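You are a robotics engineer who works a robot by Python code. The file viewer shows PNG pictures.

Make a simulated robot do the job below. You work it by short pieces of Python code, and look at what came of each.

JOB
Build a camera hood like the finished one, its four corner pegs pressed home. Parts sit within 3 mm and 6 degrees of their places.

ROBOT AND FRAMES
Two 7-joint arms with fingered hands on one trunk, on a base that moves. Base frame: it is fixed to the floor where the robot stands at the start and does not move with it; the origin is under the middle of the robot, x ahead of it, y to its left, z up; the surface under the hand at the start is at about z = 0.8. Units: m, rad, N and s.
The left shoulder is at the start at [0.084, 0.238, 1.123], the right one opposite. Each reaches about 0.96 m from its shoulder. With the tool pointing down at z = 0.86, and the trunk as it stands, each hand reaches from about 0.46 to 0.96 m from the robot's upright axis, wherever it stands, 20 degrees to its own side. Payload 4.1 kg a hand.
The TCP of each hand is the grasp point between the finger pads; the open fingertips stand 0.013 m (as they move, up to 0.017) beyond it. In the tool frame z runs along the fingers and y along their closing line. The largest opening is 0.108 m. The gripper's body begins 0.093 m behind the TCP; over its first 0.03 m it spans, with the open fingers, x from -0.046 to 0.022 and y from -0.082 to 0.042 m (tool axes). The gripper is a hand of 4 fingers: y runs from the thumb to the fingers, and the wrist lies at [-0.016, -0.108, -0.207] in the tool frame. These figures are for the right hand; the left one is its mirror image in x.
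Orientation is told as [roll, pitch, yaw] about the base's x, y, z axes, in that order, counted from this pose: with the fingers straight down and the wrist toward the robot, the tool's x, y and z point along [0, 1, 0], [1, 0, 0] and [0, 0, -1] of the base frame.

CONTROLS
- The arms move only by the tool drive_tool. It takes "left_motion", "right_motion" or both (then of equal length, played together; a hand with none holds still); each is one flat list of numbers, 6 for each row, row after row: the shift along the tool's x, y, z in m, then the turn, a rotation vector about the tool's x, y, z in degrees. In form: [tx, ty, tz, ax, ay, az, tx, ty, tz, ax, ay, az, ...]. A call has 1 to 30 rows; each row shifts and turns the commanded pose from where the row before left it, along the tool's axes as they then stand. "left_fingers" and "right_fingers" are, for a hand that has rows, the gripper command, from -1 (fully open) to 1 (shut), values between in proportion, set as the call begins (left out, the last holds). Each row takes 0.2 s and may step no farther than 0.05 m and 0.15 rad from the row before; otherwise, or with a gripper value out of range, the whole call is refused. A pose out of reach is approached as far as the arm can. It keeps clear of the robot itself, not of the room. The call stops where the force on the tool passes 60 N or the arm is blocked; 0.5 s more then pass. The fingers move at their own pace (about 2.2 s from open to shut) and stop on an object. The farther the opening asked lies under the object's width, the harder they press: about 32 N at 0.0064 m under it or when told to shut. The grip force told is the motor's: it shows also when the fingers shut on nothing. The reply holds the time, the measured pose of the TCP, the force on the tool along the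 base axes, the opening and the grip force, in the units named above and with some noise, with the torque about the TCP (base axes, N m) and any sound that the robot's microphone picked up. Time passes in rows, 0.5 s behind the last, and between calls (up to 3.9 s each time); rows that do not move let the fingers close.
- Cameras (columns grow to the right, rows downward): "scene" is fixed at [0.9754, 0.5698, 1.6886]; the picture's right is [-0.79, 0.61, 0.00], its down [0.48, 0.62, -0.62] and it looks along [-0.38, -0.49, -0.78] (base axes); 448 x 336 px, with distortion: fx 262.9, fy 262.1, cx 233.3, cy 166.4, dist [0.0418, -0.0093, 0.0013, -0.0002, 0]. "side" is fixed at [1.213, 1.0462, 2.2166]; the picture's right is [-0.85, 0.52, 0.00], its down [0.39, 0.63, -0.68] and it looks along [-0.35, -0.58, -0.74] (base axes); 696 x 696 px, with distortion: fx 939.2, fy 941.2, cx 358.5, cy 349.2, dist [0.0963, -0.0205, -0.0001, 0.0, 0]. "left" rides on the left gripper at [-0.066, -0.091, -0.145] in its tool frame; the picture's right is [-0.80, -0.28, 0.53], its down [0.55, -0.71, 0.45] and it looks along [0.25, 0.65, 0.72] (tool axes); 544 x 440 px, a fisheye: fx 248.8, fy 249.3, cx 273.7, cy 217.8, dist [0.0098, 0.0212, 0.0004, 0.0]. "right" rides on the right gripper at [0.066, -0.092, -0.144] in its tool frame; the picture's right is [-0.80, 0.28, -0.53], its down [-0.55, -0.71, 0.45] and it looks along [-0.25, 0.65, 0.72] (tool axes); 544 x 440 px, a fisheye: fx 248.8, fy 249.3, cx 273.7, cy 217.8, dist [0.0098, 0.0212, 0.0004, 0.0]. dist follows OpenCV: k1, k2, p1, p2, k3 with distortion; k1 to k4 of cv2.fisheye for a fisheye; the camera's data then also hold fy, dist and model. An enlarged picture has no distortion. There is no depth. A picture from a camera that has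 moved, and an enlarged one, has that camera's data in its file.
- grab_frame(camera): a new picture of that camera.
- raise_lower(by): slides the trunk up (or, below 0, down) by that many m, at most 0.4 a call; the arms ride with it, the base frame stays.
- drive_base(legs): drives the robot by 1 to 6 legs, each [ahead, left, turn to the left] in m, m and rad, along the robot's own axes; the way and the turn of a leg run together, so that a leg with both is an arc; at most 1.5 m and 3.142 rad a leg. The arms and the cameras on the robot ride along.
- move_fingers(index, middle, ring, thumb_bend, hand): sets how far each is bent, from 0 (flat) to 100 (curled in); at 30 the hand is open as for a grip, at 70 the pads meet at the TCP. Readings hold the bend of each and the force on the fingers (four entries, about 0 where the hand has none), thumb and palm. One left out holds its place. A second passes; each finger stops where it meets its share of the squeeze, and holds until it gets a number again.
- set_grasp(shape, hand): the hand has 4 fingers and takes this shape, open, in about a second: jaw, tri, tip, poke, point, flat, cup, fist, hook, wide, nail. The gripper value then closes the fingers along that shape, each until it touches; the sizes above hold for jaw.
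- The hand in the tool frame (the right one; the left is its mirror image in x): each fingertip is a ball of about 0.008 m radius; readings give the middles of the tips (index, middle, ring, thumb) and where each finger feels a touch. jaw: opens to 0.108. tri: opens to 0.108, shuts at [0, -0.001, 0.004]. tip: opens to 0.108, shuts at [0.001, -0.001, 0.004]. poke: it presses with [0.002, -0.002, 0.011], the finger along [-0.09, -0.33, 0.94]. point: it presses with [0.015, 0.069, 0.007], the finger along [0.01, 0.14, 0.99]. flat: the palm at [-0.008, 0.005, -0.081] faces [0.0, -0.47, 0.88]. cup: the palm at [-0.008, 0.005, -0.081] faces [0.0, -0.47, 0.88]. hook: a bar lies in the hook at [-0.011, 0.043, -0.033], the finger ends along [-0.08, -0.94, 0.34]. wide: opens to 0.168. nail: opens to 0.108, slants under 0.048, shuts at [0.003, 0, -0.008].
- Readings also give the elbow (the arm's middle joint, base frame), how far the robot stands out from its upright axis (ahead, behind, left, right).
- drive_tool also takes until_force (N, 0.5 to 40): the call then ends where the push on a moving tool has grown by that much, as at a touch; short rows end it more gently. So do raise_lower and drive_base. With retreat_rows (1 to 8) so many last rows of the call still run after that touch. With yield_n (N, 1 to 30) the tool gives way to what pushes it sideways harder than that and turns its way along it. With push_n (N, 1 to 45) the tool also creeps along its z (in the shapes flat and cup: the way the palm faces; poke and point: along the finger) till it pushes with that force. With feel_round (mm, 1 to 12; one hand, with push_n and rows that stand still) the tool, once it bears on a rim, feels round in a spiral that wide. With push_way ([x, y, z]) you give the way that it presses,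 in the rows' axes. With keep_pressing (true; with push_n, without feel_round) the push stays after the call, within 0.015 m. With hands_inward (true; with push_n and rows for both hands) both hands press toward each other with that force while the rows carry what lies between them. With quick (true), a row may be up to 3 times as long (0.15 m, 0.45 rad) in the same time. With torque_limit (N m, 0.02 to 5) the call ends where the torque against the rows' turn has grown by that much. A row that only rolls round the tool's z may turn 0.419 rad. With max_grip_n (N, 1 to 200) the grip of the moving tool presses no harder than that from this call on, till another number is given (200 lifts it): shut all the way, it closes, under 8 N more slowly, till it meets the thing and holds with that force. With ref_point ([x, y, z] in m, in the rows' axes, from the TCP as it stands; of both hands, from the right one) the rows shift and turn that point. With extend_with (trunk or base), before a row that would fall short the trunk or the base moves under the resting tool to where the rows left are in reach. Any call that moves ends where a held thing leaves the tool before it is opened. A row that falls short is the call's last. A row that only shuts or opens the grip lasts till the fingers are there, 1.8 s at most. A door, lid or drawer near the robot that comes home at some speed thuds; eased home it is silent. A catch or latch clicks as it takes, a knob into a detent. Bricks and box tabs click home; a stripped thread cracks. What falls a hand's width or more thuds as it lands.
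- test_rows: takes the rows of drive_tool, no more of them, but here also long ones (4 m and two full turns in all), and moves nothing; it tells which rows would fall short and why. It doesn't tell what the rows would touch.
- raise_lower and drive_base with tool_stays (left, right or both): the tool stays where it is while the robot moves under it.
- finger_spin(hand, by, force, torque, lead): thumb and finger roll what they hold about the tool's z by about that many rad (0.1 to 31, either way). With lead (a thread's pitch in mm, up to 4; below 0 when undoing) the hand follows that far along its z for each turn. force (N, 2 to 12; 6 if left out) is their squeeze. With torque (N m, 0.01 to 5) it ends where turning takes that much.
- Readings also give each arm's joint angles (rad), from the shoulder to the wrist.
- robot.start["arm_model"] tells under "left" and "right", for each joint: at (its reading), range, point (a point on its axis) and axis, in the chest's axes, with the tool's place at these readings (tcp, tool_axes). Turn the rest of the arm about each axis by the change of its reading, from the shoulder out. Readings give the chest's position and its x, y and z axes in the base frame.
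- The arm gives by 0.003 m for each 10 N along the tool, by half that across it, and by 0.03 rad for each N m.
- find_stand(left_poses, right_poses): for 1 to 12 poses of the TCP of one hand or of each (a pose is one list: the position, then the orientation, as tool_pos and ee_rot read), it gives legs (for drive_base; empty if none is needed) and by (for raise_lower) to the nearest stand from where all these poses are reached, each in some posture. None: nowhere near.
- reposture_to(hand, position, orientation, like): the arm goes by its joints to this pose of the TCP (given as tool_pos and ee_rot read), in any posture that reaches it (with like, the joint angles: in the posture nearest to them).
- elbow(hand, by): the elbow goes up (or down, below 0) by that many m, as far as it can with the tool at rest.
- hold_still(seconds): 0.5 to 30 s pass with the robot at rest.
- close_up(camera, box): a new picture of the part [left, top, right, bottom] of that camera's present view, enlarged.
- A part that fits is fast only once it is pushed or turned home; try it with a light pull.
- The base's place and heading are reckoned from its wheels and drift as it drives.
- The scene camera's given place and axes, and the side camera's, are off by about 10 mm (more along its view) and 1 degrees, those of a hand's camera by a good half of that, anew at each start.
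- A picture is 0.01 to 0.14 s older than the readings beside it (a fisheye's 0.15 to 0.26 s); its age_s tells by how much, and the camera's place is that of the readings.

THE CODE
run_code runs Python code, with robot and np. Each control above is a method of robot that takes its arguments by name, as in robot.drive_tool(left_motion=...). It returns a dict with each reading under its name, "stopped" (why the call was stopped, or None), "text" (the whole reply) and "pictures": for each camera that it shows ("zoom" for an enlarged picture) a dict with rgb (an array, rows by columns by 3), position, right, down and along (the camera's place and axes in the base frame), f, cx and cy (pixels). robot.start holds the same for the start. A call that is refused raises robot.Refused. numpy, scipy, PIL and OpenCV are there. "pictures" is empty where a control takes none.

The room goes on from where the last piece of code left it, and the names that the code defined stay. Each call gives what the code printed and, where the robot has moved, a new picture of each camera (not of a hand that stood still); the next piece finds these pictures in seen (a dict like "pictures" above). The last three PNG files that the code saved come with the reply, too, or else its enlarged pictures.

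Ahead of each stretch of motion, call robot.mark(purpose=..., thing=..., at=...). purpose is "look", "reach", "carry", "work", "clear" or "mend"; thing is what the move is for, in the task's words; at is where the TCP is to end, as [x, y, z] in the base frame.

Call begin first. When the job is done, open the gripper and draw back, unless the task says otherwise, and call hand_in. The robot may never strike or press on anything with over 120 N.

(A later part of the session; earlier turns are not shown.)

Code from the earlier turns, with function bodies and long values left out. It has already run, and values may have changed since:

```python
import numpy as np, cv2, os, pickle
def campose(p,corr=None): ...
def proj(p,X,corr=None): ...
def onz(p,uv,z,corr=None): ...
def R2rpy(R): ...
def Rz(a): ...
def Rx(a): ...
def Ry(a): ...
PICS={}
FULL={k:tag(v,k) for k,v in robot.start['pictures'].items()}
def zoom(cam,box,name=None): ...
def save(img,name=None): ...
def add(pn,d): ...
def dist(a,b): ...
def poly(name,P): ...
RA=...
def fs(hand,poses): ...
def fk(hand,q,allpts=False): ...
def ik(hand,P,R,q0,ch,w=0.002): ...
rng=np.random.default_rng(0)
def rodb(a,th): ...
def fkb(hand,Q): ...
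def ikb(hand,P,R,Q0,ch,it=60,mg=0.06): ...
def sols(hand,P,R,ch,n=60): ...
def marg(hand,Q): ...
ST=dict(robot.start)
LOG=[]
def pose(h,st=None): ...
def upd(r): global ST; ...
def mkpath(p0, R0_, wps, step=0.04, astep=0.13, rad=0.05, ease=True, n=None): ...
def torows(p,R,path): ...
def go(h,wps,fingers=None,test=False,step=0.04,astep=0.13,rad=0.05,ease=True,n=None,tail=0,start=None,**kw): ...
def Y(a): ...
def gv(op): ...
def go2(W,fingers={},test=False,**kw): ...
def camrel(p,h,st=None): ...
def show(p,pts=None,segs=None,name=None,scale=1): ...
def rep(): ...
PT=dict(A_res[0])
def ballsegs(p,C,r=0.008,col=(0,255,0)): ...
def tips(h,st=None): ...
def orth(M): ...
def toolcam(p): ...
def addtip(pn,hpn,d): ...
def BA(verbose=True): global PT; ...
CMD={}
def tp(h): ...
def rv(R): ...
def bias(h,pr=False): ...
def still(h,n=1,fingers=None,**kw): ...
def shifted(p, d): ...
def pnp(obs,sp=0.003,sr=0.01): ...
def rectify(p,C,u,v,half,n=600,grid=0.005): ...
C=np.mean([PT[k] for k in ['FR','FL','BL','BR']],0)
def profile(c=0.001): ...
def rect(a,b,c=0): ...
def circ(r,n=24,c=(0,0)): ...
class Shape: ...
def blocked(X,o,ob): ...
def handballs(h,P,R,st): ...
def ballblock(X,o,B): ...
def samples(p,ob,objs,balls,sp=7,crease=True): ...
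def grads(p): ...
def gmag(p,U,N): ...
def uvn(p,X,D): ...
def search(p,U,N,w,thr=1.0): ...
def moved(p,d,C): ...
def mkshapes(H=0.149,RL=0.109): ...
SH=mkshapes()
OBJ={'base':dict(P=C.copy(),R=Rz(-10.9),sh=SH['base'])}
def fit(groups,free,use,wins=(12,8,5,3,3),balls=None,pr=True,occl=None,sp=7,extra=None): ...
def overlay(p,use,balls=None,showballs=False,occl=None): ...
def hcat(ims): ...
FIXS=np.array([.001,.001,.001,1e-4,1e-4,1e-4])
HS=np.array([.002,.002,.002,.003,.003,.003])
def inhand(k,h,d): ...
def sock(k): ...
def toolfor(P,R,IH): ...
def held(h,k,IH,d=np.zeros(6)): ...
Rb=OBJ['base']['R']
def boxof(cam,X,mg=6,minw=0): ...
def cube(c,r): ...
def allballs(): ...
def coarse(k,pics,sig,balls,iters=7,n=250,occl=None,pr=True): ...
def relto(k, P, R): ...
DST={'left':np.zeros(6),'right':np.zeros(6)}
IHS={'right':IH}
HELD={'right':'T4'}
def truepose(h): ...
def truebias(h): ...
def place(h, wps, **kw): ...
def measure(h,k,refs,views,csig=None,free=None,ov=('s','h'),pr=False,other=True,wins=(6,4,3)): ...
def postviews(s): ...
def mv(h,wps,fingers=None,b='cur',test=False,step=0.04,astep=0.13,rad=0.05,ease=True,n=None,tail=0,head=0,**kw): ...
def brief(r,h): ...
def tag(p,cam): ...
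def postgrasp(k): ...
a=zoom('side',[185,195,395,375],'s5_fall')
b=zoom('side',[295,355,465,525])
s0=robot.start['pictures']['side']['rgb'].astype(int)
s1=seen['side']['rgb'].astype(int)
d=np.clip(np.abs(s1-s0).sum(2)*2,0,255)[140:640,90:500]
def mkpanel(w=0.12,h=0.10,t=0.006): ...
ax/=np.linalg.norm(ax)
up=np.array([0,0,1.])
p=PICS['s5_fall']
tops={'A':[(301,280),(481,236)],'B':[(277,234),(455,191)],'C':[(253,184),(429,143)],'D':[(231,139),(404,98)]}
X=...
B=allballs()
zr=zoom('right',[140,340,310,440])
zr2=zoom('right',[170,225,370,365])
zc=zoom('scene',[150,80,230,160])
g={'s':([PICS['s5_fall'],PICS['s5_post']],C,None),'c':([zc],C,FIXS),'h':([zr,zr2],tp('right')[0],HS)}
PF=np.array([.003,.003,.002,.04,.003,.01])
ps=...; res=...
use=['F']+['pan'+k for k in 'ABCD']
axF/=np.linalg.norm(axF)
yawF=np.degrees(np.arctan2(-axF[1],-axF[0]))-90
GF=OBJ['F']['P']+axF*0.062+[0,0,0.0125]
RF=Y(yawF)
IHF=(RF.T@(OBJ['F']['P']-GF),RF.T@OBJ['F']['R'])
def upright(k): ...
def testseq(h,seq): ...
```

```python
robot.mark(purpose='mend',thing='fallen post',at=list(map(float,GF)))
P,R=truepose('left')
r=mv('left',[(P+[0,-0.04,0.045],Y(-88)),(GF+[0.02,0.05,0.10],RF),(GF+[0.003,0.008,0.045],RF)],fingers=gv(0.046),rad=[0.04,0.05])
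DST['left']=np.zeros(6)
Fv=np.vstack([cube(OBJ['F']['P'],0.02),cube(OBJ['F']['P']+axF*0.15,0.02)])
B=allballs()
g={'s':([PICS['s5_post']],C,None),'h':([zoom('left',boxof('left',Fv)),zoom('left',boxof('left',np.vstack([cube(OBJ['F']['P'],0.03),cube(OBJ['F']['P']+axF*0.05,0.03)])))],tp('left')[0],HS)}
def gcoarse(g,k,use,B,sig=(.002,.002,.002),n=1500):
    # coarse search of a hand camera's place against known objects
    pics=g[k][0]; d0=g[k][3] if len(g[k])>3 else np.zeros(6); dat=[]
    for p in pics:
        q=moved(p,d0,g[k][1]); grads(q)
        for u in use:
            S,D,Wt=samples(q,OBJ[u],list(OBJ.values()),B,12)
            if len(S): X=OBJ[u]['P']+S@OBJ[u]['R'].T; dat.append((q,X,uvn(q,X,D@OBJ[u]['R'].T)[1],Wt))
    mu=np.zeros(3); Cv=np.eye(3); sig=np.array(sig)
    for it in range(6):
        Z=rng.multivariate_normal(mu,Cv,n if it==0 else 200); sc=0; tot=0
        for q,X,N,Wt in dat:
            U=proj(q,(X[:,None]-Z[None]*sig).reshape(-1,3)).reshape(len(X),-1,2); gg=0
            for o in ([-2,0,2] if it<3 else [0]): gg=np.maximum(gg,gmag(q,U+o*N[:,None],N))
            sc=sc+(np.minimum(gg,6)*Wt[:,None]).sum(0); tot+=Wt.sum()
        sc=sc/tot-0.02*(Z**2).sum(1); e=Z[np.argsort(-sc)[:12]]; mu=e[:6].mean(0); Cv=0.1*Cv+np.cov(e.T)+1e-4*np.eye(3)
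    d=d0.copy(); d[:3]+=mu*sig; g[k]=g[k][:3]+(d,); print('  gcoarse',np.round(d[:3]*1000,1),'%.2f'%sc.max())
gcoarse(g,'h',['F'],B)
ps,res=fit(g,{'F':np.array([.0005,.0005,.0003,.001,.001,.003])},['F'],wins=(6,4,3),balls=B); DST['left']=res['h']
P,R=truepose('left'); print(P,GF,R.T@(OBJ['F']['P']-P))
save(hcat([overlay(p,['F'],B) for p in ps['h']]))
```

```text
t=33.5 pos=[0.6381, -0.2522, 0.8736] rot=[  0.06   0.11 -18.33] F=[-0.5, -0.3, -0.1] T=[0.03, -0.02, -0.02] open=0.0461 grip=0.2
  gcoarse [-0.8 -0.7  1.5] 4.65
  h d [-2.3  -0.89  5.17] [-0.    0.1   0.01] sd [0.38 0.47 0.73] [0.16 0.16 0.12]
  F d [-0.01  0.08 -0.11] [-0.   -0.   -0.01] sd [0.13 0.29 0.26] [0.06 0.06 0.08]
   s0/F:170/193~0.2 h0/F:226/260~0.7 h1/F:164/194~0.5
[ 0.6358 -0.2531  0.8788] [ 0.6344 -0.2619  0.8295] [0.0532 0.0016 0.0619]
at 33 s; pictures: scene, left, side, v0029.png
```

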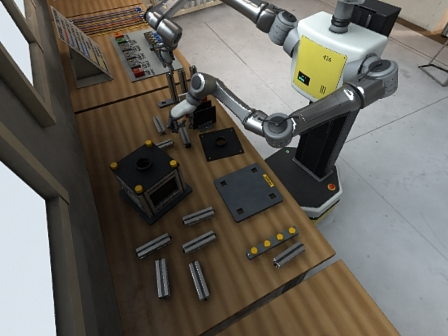

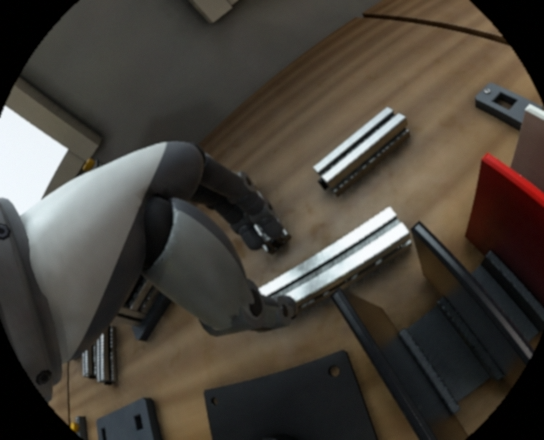

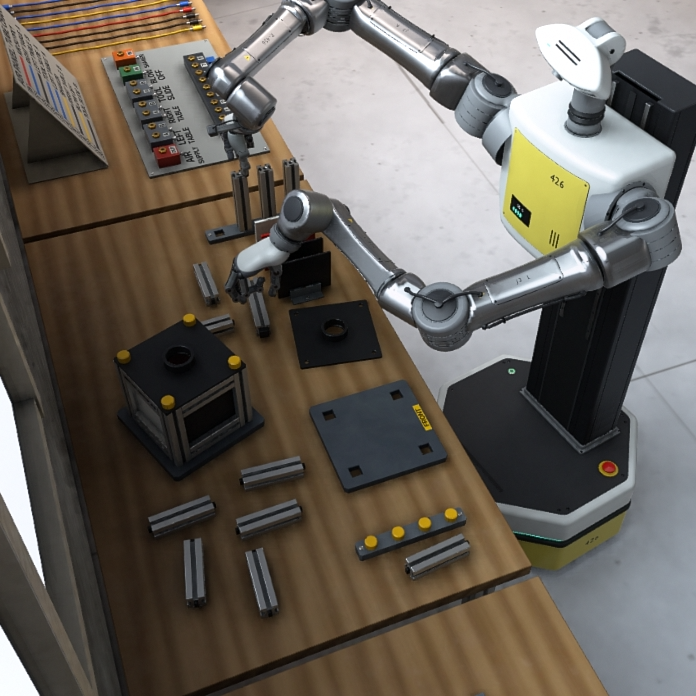

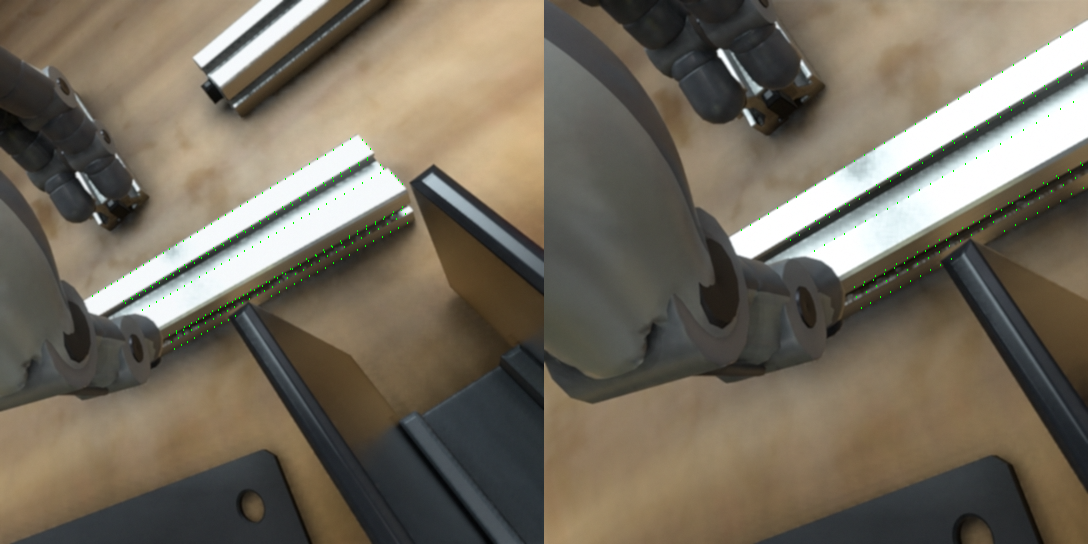

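```python
print(ST['left_elbow'],ST['left_joint angles'])
Q=np.array([[0,0,1],[1,0,0],[0,1,0.]])
SH['rail']=Shape().prism(profile(),-0.0545,0.0545,Q)
for sx in (-1,1): SH['rail'].prism(rect(0.003,0.0033),-0.008,0.008,t=(sx*0.057,0,0),edges=False)
def mklid(ro=0.0277,hr=0.018,t=0.004):
    s=Shape().prism(rect(0.085,0.085,0.003),-t,0,caps=(0,1)).prism(circ(ro,32),0,hr,caps=(0,1))
    for sx in(-1,1):
        for sy in(-1,1): s.mark(circ(0.0046,12,(0.07*sx,0.07*sy)),-0.0007)
    return s
SH['lid']=mklid()
OBJ['lid']=dict(P=np.mean([PT[k] for k in ['H1','H2','H3','H4']],0),R=Rz(-21.2),sh=SH['lid'])
def railfrom(p,uv):
    X=onz(p,uv,0.832); e=[X[(i+1)%4]-X[i] for i in range(4)]; i=int(np.argmax([np.linalg.norm(v) for v in e])); d=e[i]-e[(i+2)%4]
    return dict(P=X.mean(0)-[0,0,0.015],R=Rz(np.degrees(np.arctan2(d[1],d[0]))),sh=SH['rail'])
for k,v in RA.items(): OBJ[k]=railfrom(PICS['s_rails'],v)
OBJ['f']=railfrom(PICS['s_rail1'],[(123,321),(460,172),(511,248),(171,405)])
OBJ['g']=railfrom(PICS['s_rails2'],[(199,147),(276,130),(353,322),(272,341)])
X=onz(PICS['s_rails2'],[(410,442),(436,497),(245,488)],0.832); d=X[2]-X[0]; d/=np.linalg.norm(d)
OBJ['h']=dict(P=(X[0]+X[1])/2+d*0.0545-[0,0,0.015],R=Rz(np.degrees(np.arctan2(d[1],d[0]))),sh=SH['rail'])
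OBJ['model']=dict(P=np.r_[np.mean([PT[k] for k in ['M1','M2','M3','M4']],0)[:2],0.8164],R=Rz(9.1),sh=Shape().prism(rect(0.085,0.085),0,0.153,edges=False).prism(rect(0.102,0.102,0.006),-0.014,0,caps=(0,1)))
FL2=np.array([.002,.002,1e-5,1e-5,1e-5,.02])
g={'s':([PICS['s_rails'],PICS['s_rail1'],PICS['s_rails2'],PICS['s_lid']],C,None)}
Fo=OBJ.pop('F')
ps,res=fit(g,{k:FL2 for k in list('abcdefgh')+['lid']},list('abcdefgh')+['lid'],wins=(5,3),pr=False)
OBJ['F']=Fo
for k in list('abcdefgh')+['lid']: print(k,OBJ[k]['P'],np.round(rv(OBJ[k]['R'])[2],2))
g={'h':([zoom('left',[255,190,420,330]),zoom('left',[295,95,425,205]),zoom('left',[195,330,400,440])],tp('left')[0],HS,np.array([-.001,-.001,.002,0,0,0]))}
ps,res=fit(g,{},['F','g','lid'],wins=(10,6,4,3),balls=B); DST['left']=res['h']
P,R=truepose('left'); print(P,GF,R.T@(OBJ['F']['P']-P))
save(hcat([overlay(p,['F','g','lid'],B) for p in ps['h']]))
z=zoom('side',[205,240,305,340]); T=P+np.array(ST['left_fingertips'])@R.T
show(z,segs=sum([ballsegs(z,c) for c in T[[0,1,3]]],[]))
```

```text
[0.4405, 0.1178, 1.0171] [1.311, -0.012, -1.131, 1.346, 0.593, -1.457, 1.197]
a [0.8119 0.1247 0.817 ] 164.81
b [0.8634 0.2072 0.817 ] -9.83
c [0.9881 0.1212 0.817 ] 172.75
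d [1.0158 0.2301 0.817 ] 67.45
e [0.9306 0.3063 0.817 ] -104.84
f [0.657  0.4226 0.817 ] -5.71
g [ 0.6917 -0.3931  0.817 ] -101.78
h [ 0.7543 -0.2662  0.817 ] -8.76
lid [ 0.5263 -0.1287  0.8062] -21.19
  h d [-0.92 -1.94  1.92] [-0.12  0.02 -0.06] sd [0.13 0.12 0.22] [0.08 0.11 0.04]
   h0/F:231/264~0.6 h0/g:54/54~0.5 h0/lid:1/1~1.7 h1/F:11/11~0.2 h1/g:337/350~0.3 h2/F:29/34~1.2 h2/lid:112/125~0.3
[ 0.6372 -0.2541  0.8755] [ 0.6344 -0.2619  0.8295] [ 0.0539 -0.0002  0.0586]
at 33 s; pictures: v0030.png, v0031.png
```

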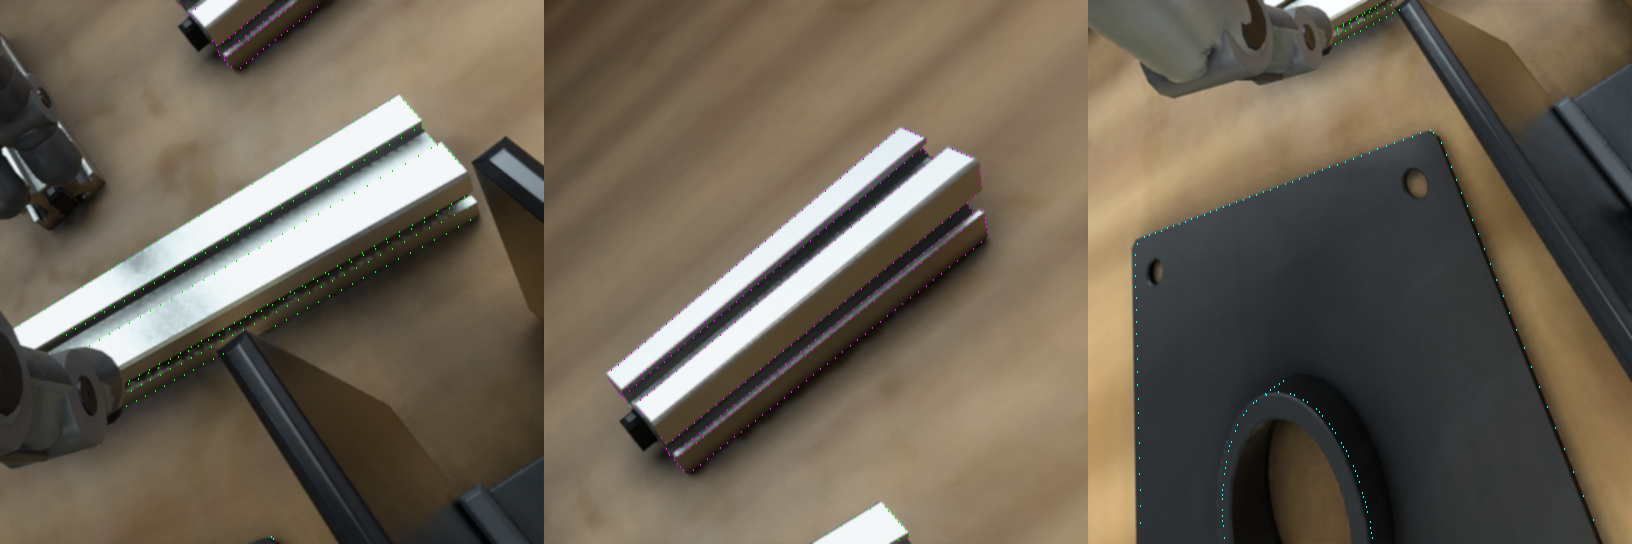

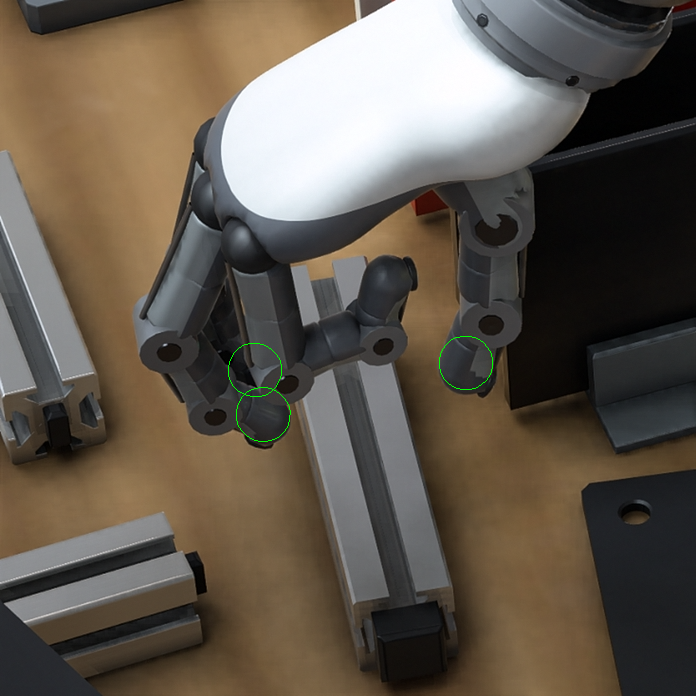

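```python
r=mv('left',[(GF+[0.0006,0.002,0.02],RF),(GF,RF)],step=0.016,rad=0.008)
r=still('left',1,fingers=1,max_grip_n=14)
print(r['left_fingertips'],r['left_finger forces'])
z=zoom('side',[205,250,305,350]); z2=zoom('left',[220,190,400,330]); save(hcat([z['rgb'],z2['rgb']]))
```

```text
t=34.9 pos=[0.6361, -0.2602, 0.8294] rot=[  0.11   0.   -18.28] F=[-0.2, 0.1, -0.1] T=[-0.03, -0.03, 0.01] open=0.0461 grip=0.1
t=36.6 pos=[0.6358, -0.2601, 0.829] rot=[  0.     0.   -18.28] F=[-0.3, 0.9, -0.2] T=[-0.02, 0.01, 0.0] open=0.0273 grip=14.3 left_mean force: [0.0, 0.03, -0.05] left_touch: [[-0.0092, 0.0138, 0.0041], [0.01, 0.0139, 0.0039], -, [0.0004, -0.0155, 0.003]]
[[-0.0104, 0.0188, 0.0045], [0.0099, 0.0198, 0.0042], [0.027, -0.0079, -0.0653], [0.0012, -0.0218, 0.0039]] [7.1, 5.7, 0.0, 0.0, 12.9, 0.1]
at 37 s; pictures: scene, left, side, v0032.png
```

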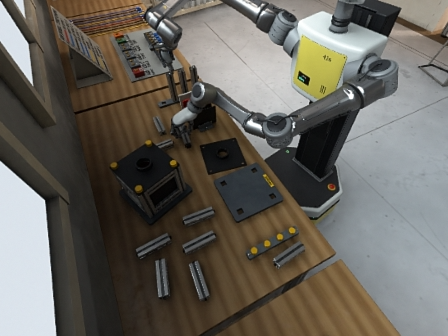

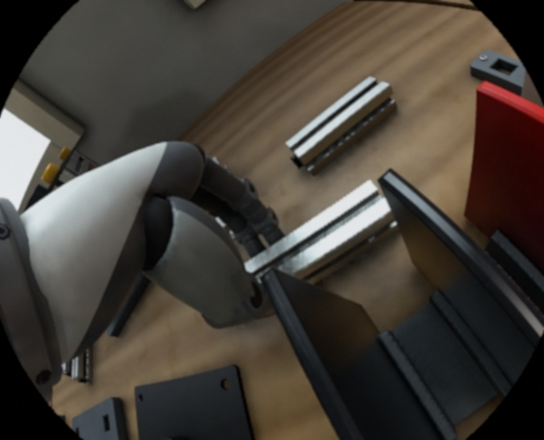

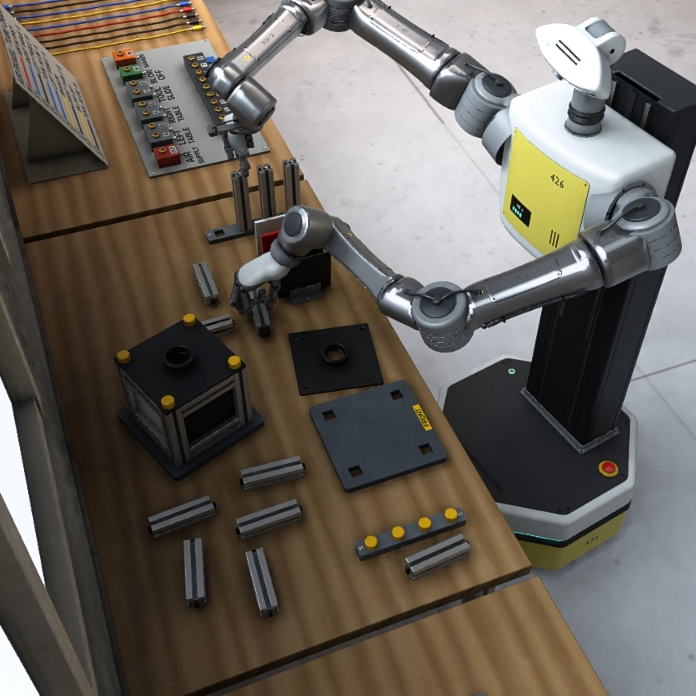

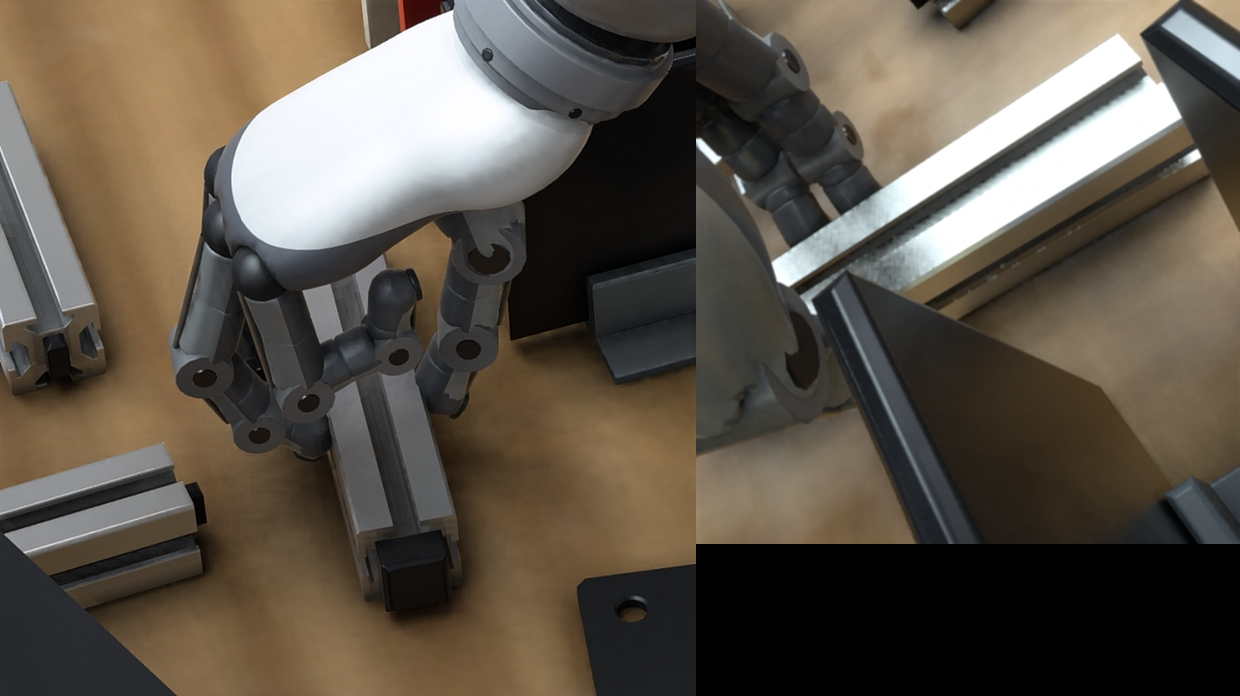

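```python
# the lid's new place
z=zoom('side',[275,300,395,420],'s6_lid')
OBJ['lid']['P']=np.r_[onz(FULL['side'],(334,353),0.824)[0][:2],0.8062]
B=allballs()
coarse('lid',[z],np.array([.003,.003,1e-5,1e-5,1e-5,.03]),B)
ps,res=fit({'s':([z],C,None)},{'lid':FL2},['lid'],wins=(6,3),balls=B); print(OBJ['lid']['P'],rv(OBJ['lid']['R']))
IHS['left']=inhand('F','left',DST['left']); HELD['left']='F'; print(IHS['left'])
RU=upright(2); PU,RUt=toolfor(sock('FL')+[0,0,0.022],RU,IHS['left'])
P,R=truepose('left')
robot.mark(purpose='mend',thing='fallen post',at=list(map(float,PU)))
wps=[(P+[0.004,0.008,0.05],R),(P+[0.01,0.08,0.14],R),(PU+[0,-0.03,0.07],RUt),(PU,RUt)]
if mv('left',wps,test=True,rad=[0.03,0.06,0.04]):
    r=mv('left',wps,rad=[0.03,0.06,0.04]); print(r['left_fingertips'],r['left_finger forces'],r['left_elbow'])
```

```text
coarse lid [-3.6 -2.8  0. ] [ 0.   0.  -0.2] score 5.18
  lid d [ 0.13 -0.17  0.  ] [-0.    0.   -0.11] sd [0.11 0.14 0.01] [0.   0.   0.11]
   s0/lid:165/165~0.3
[ 0.5624 -0.068   0.8062] [  0.0001   0.     -21.4895]
(array([ 0.0621, -0.0006,  0.0139]), array([[-0.0017, -0.0017, -1.    ],
       [ 0.0006, -1.    ,  0.0017],
       [-1.    , -0.0006,  0.0017]]))
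25 rows: every row is in reach
t=42.1 pos=[0.5307, 0.2316, 0.898] rot=[-90.24  -0.34  79.13] F=[0.0, -0.2, -1.0] T=[0.0, 0.03, 0.0] open=0.0236 grip=14.2 left_touch: [[-0.0095, 0.0133, 0.0058], [0.0106, 0.013, 0.0036], -, [0.0005, -0.0156, 0.0036]]
[[-0.0087, 0.0188, 0.0051], [0.0099, 0.019, 0.0038], [0.0275, -0.0039, -0.0711], [0.0012, -0.0218, 0.0039]] [6.5, 6.3, 0.0, 0.1, 12.8, 0.0] [0.0969, 0.3995, 0.7703]
at 42 s; pictures: scene, left, side, 199_zoom.png
```

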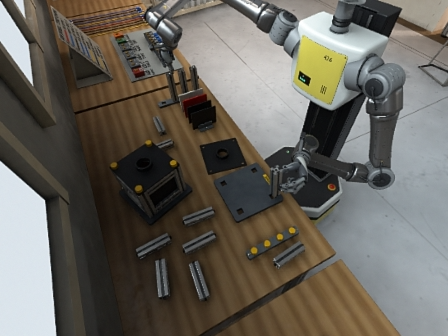

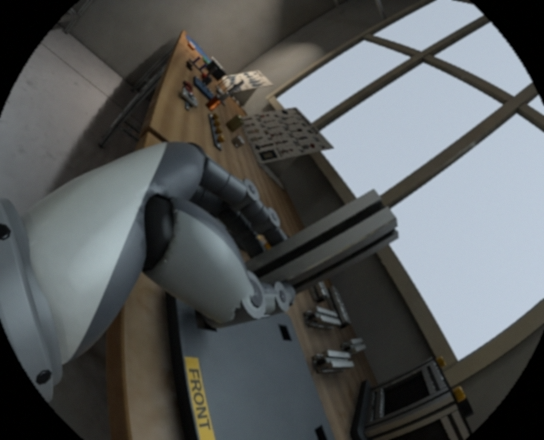

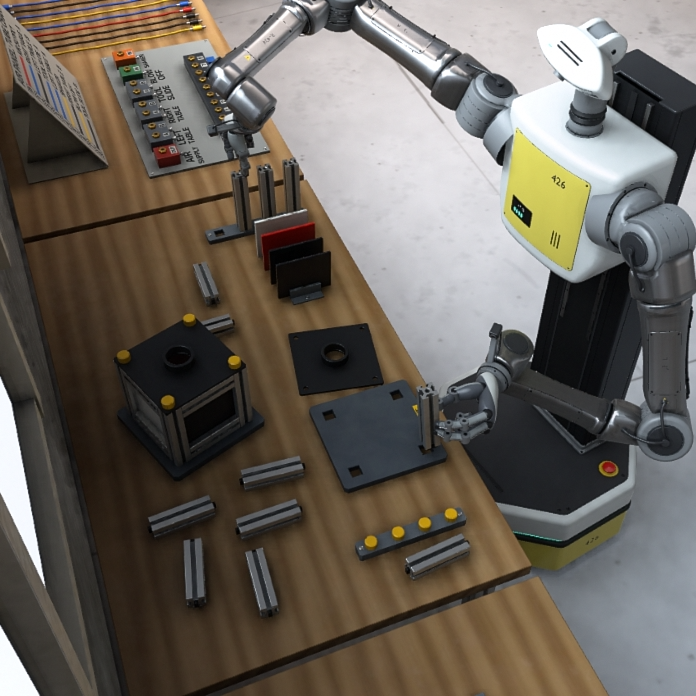

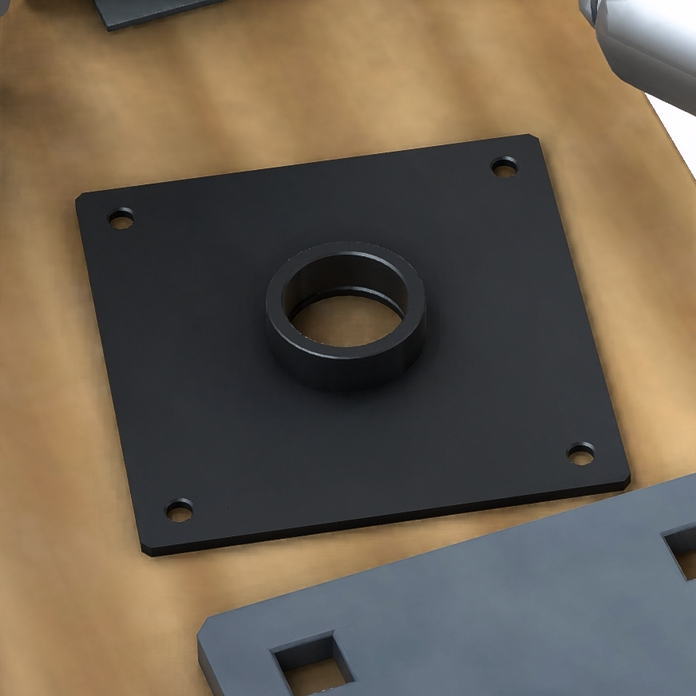

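```python
DST['left']=np.zeros(6)
def sideviews(s):
    a=np.vstack([cube(OBJ['base']['P'],[.1,.1,0]),cube(sock(s)+[0,0,.17],.02)])
    return dict(fix=a,hand=[np.vstack([cube(sock(s)+[0,0,.02],.03),cube(sock(s)+[0,0,.17],.02)]),cube(OBJ['base']['P'],[.07,.07,0])])
ps,res=measure('left','F',['base'],sideviews('FL'),csig=[.002,.002,.002,.015,.015,.015],pr=True,ov=None)
print(relto('F',sock('FL'),RU))
B=allballs(); save(hcat([overlay(ps['s'][0],['F','base'],B),overlay(ps['h'][0],['F','base'],B)]))
```

```text
coarse F [ 0.  -1.  -1.1] [0.9 4.  0.5] score 4.02
  c d [-1.12 -0.37  0.02] [0. 0. 0.] sd [0.43 0.38 0.75] [0.01 0.01 0.01]
  h d [ 0.67 -0.43  2.49] [-0.18 -0.13 -0.1 ] sd [0.37 0.26 0.53] [0.07 0.12 0.1 ]
  F d [-1.22  0.42  0.44] [ 0.31  1.48 -1.12] sd [0.32 0.39 0.61] [0.14 0.11 0.36]
   s0/base:231/232~0.4 s0/F:298/302~0.2 c0/base:146/146~0.4 c0/F:129/131~0.3 h0/base:52/52~0.4 h0/F:196/213~1.1 h1/base:133/144~0.2
  station [ 0.7 -0.4  2.5] [-0.18 -0.13 -0.1 ] inhand [ 0.0624 -0.0013  0.0056]
(array([-6.2776,  2.3816, 21.7751]), array([ 0.5694,  5.3928, -0.5246]))
at 42 s; pictures: v0033.png
```

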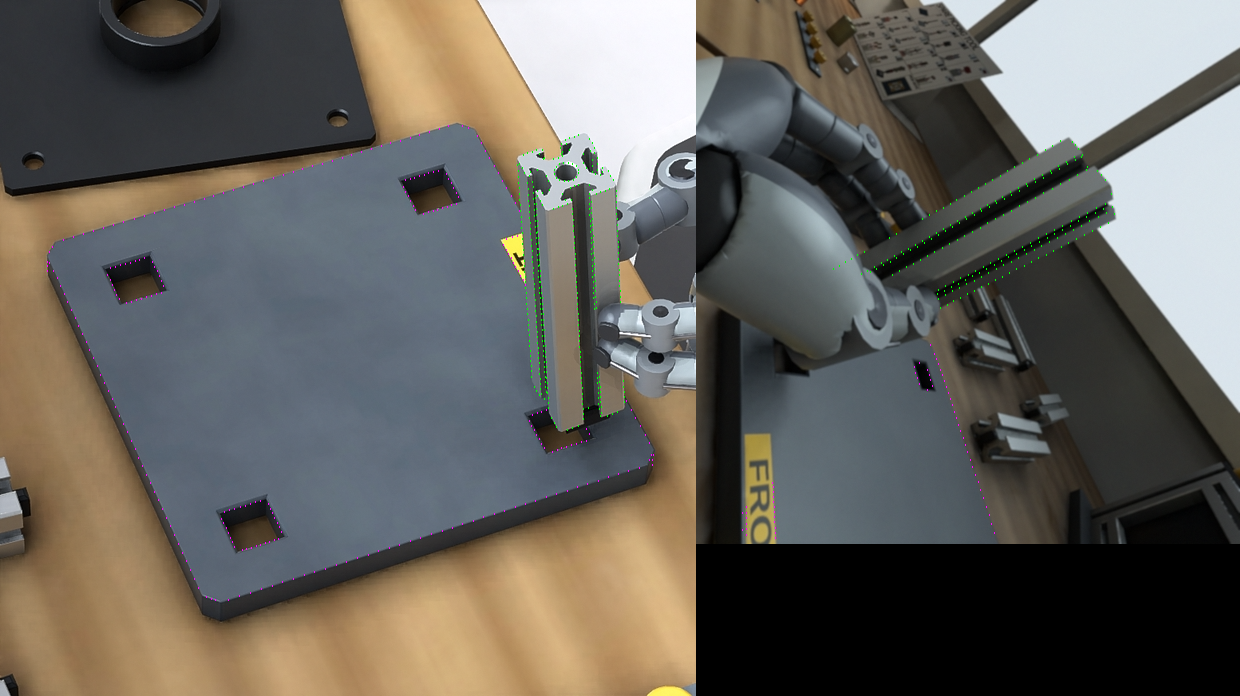

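```python
ps,res=measure('left','F',['base'],sideviews('FL'),csig=[.002,.002,.002,.01,.01,.02],pr=True,ov=None,wins=(8,6,4,3))
print(relto('F',sock('FL'),RU))
z=zoom('left',[330,175,410,255]); z=moved(z,res['h'],tp('left')[0])
B=allballs(); save(hcat([overlay(z,['F','base'],B),overlay(ps['h'][0],['F','base'],B)]))
```

```text
coarse F [-0.3  0.2 -0.3] [-0.3  0.1  0.1] score 5.22
  c d [-1.12 -0.37  0.01] [0. 0. 0.] sd [0.43 0.38 0.75] [0.01 0.01 0.01]
  h d [ 0.72 -0.43  2.44] [-0.18 -0.13 -0.11] sd [0.37 0.27 0.53] [0.07 0.12 0.1 ]
  F d [0.2  0.17 0.3 ] [ 0.11 -0.09 -0.2 ] sd [0.32 0.39 0.6 ] [0.14 0.12 0.36]
   s0/base:231/232~0.4 s0/F:298/302~0.2 c0/base:146/146~0.4 c0/F:128/131~0.4 h0/base:52/52~0.4 h0/F:196/214~1.1 h1/base:134/144~0.2
  station [ 0.7 -0.4  2.4] [-0.18 -0.13 -0.11] inhand [ 0.0624 -0.0013  0.0055]
(array([-6.3362,  2.3042, 21.7106]), array([ 0.5497,  5.4014, -0.5944]))
at 42 s; pictures: v0034.png
```

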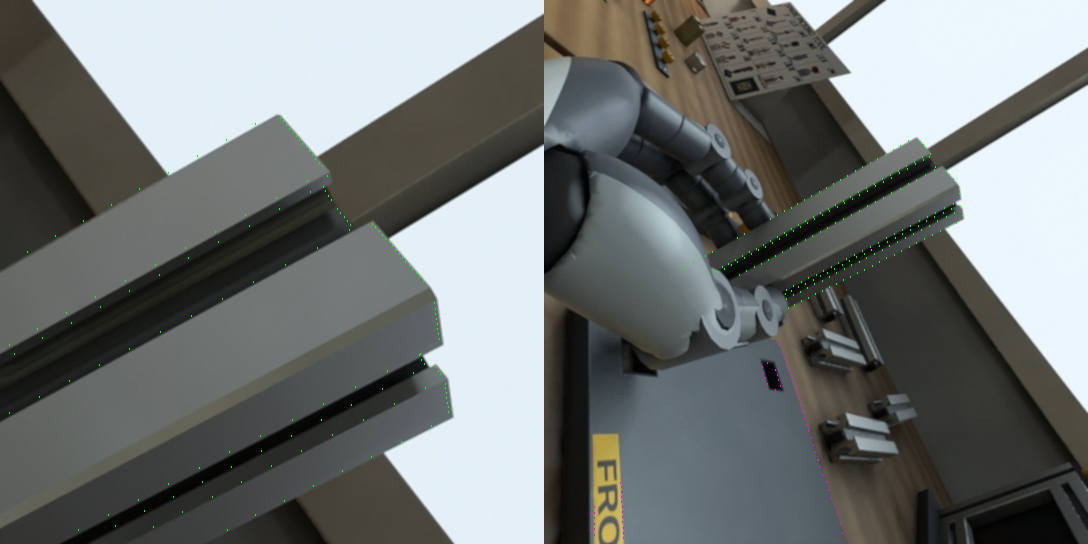

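```python
keep=(OBJ['F']['P'].copy(),OBJ['F']['R'].copy())
ps2,res2=fit({'h':([z,ps['h'][0]],C,None)},{'F':np.array([.006,.006,.006,.04,.04,.04])},['F'],wins=(10,8,6,4,3),balls=B)
print(relto('F',sock('FL'),RU), inhand('F','left',DST['left']))
save(hcat([overlay(z,['F'],B),overlay(ps['s'][0],['F','base'],B)]))
o,Rc=campose(z); print('cam',o,Rc[:,2])
OBJ['F']['P'],OBJ['F']['R']=keep
```

```text
F d [ 0.62 -0.19  0.25] [ 0.04 -0.16 -0.02] sd [0.48 0.17 0.07] [0.14 0.29 0.26]
   h0/F:126/128~0.2 h1/F:176/213~0.7
(array([-5.4978,  2.3369, 21.9398]), array([ 0.624 ,  5.2558, -0.6113])) (array([ 0.0622, -0.0013,  0.0064]), array([[-0.0976,  0.005 , -0.9952],
       [ 0.0127, -0.9999, -0.0063],
       [-0.9951, -0.0132,  0.0975]]))
cam [0.3768 0.1705 0.9626] [ 0.8292  0.499  -0.2517]
at 42 s; pictures: v0035.png
```

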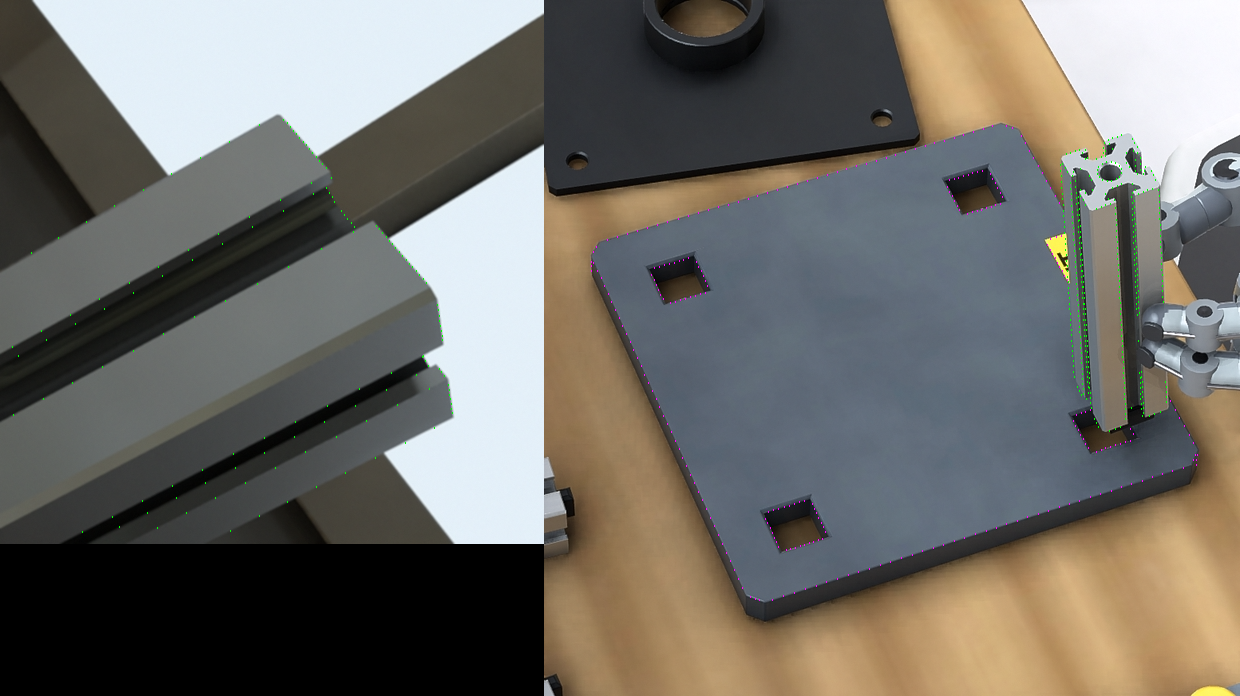

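```python
OBJ['F']['P']=OBJ['F']['P']+Rb@np.array([0.0003,0,0]); IHS['left']=inhand('F','left',DST['left'])
def sideviews(s):
    a=np.vstack([cube(OBJ['base']['P'],[.1,.1,0]),cube(sock(s)+[0,0,.17],.02)])
    return dict(fix=a,hand=[cube(sock(s)+[0,0,.135],[.018,.018,.035]),cube(OBJ['base']['P'],[.07,.07,0])])
r=place('left',[(sock('FL')+[0,0,0.015],RU)],n=4)
ps,res=measure('left','F',['base'],sideviews('FL'),csig=[.001,.001,.001,.01,.01,.01])
print(relto('F',sock('FL'),RU))
```

```text
t=43.4 pos=[0.5313, 0.2289, 0.8911] rot=[-95.45   0.06  79.58] F=[0.6, -0.1, -2.0] T=[0.0, 0.02, 0.0] open=0.0236 grip=14.6 left_touch: [[-0.0089, 0.0141, 0.0049], [0.0107, 0.0136, 0.0035], -, [0.0006, -0.0155, 0.0031]]
  coarse F [-2.8 -1.  -0.7] [-0.1 -0.1  1. ] score 4.23
  station [0.2 0.3 1.8] [-0.36  0.28  0.11] inhand [ 0.0625 -0.0016  0.006 ]
(array([-0.174 , -0.5904, 14.8782]), array([-0.083 ,  0.1559,  0.3902]))
at 43 s; pictures: scene, left, side, v0036.png
```

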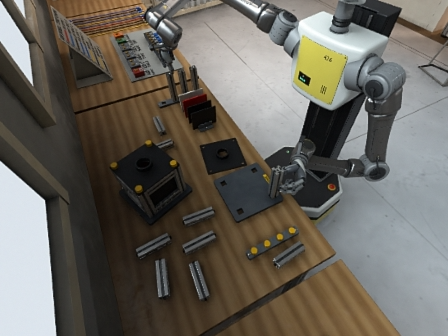

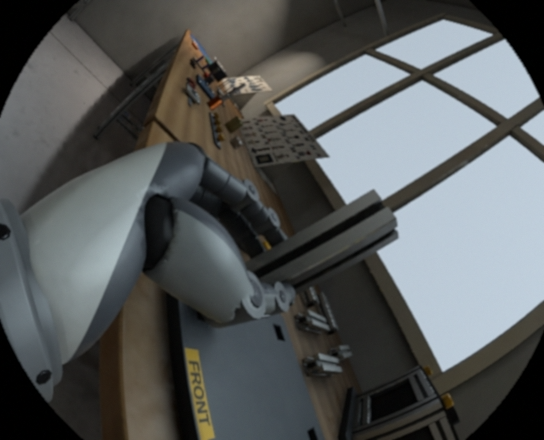

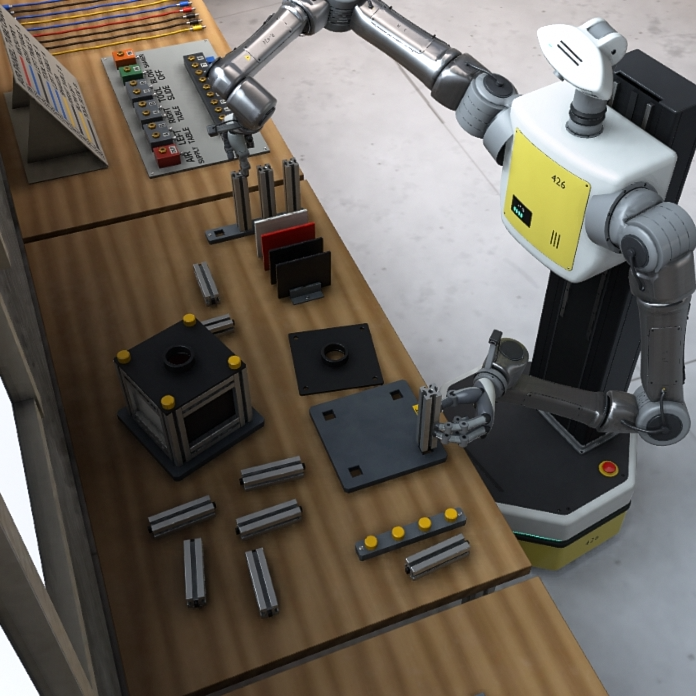

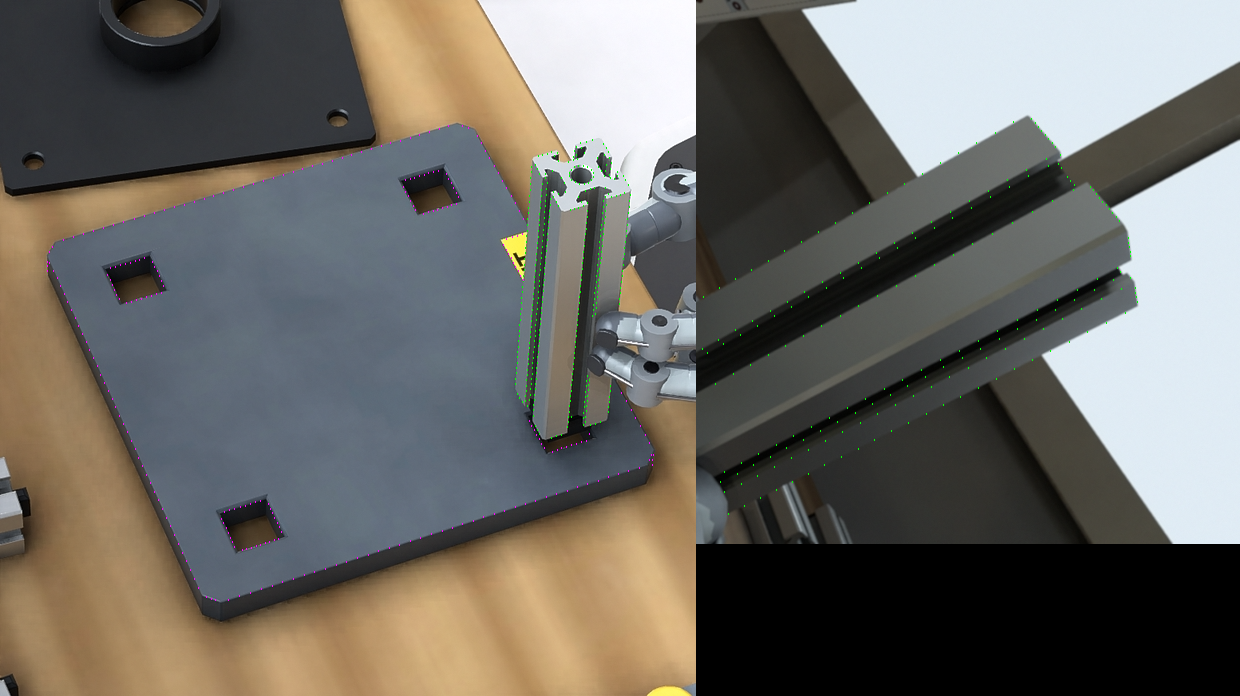

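```python
robot.mark(purpose='work',thing='first post',at=list(map(float,toolfor(sock('FL'),RU,IHS['left'])[0])))
r=place('left',[(sock('FL')+[0,0,0.012],RU),(sock('FL')+[0,0,-0.003],RU)],step=0.003,ease=False,rad=0.001,until_force=6)
ps,res=measure('left','F',['base'],sideviews('FL'),csig=[.001,.001,.001,.01,.01,.01],ov=('s',))
print(relto('F',sock('FL'),RU))
```

```text
t=45.1 pos=[0.5297, 0.2292, 0.8752] rot=[-95.57   0.17  79.58] F=[0.5, 0.1, 4.2] T=[-0.04, -0.04, 0.0] open=0.0235 grip=13.7 left_touch: [[-0.0103, 0.0141, 0.0042], [0.01, 0.0145, 0.0043], -, [0.0005, -0.0159, 0.003]]
  coarse F [-2.7 -0.6 -0.3] [-0.2 -0.5  0.2] score 4.44
  station [0.9 1.  2.2] [-0.41  0.2   0.03] inhand [ 0.062  -0.0016  0.0065]
(array([-0.5611,  0.1519, -0.1174]), array([-0.0244, -0.6581,  0.412 ]))
at 45 s; pictures: scene, left, side, v0037.png
```

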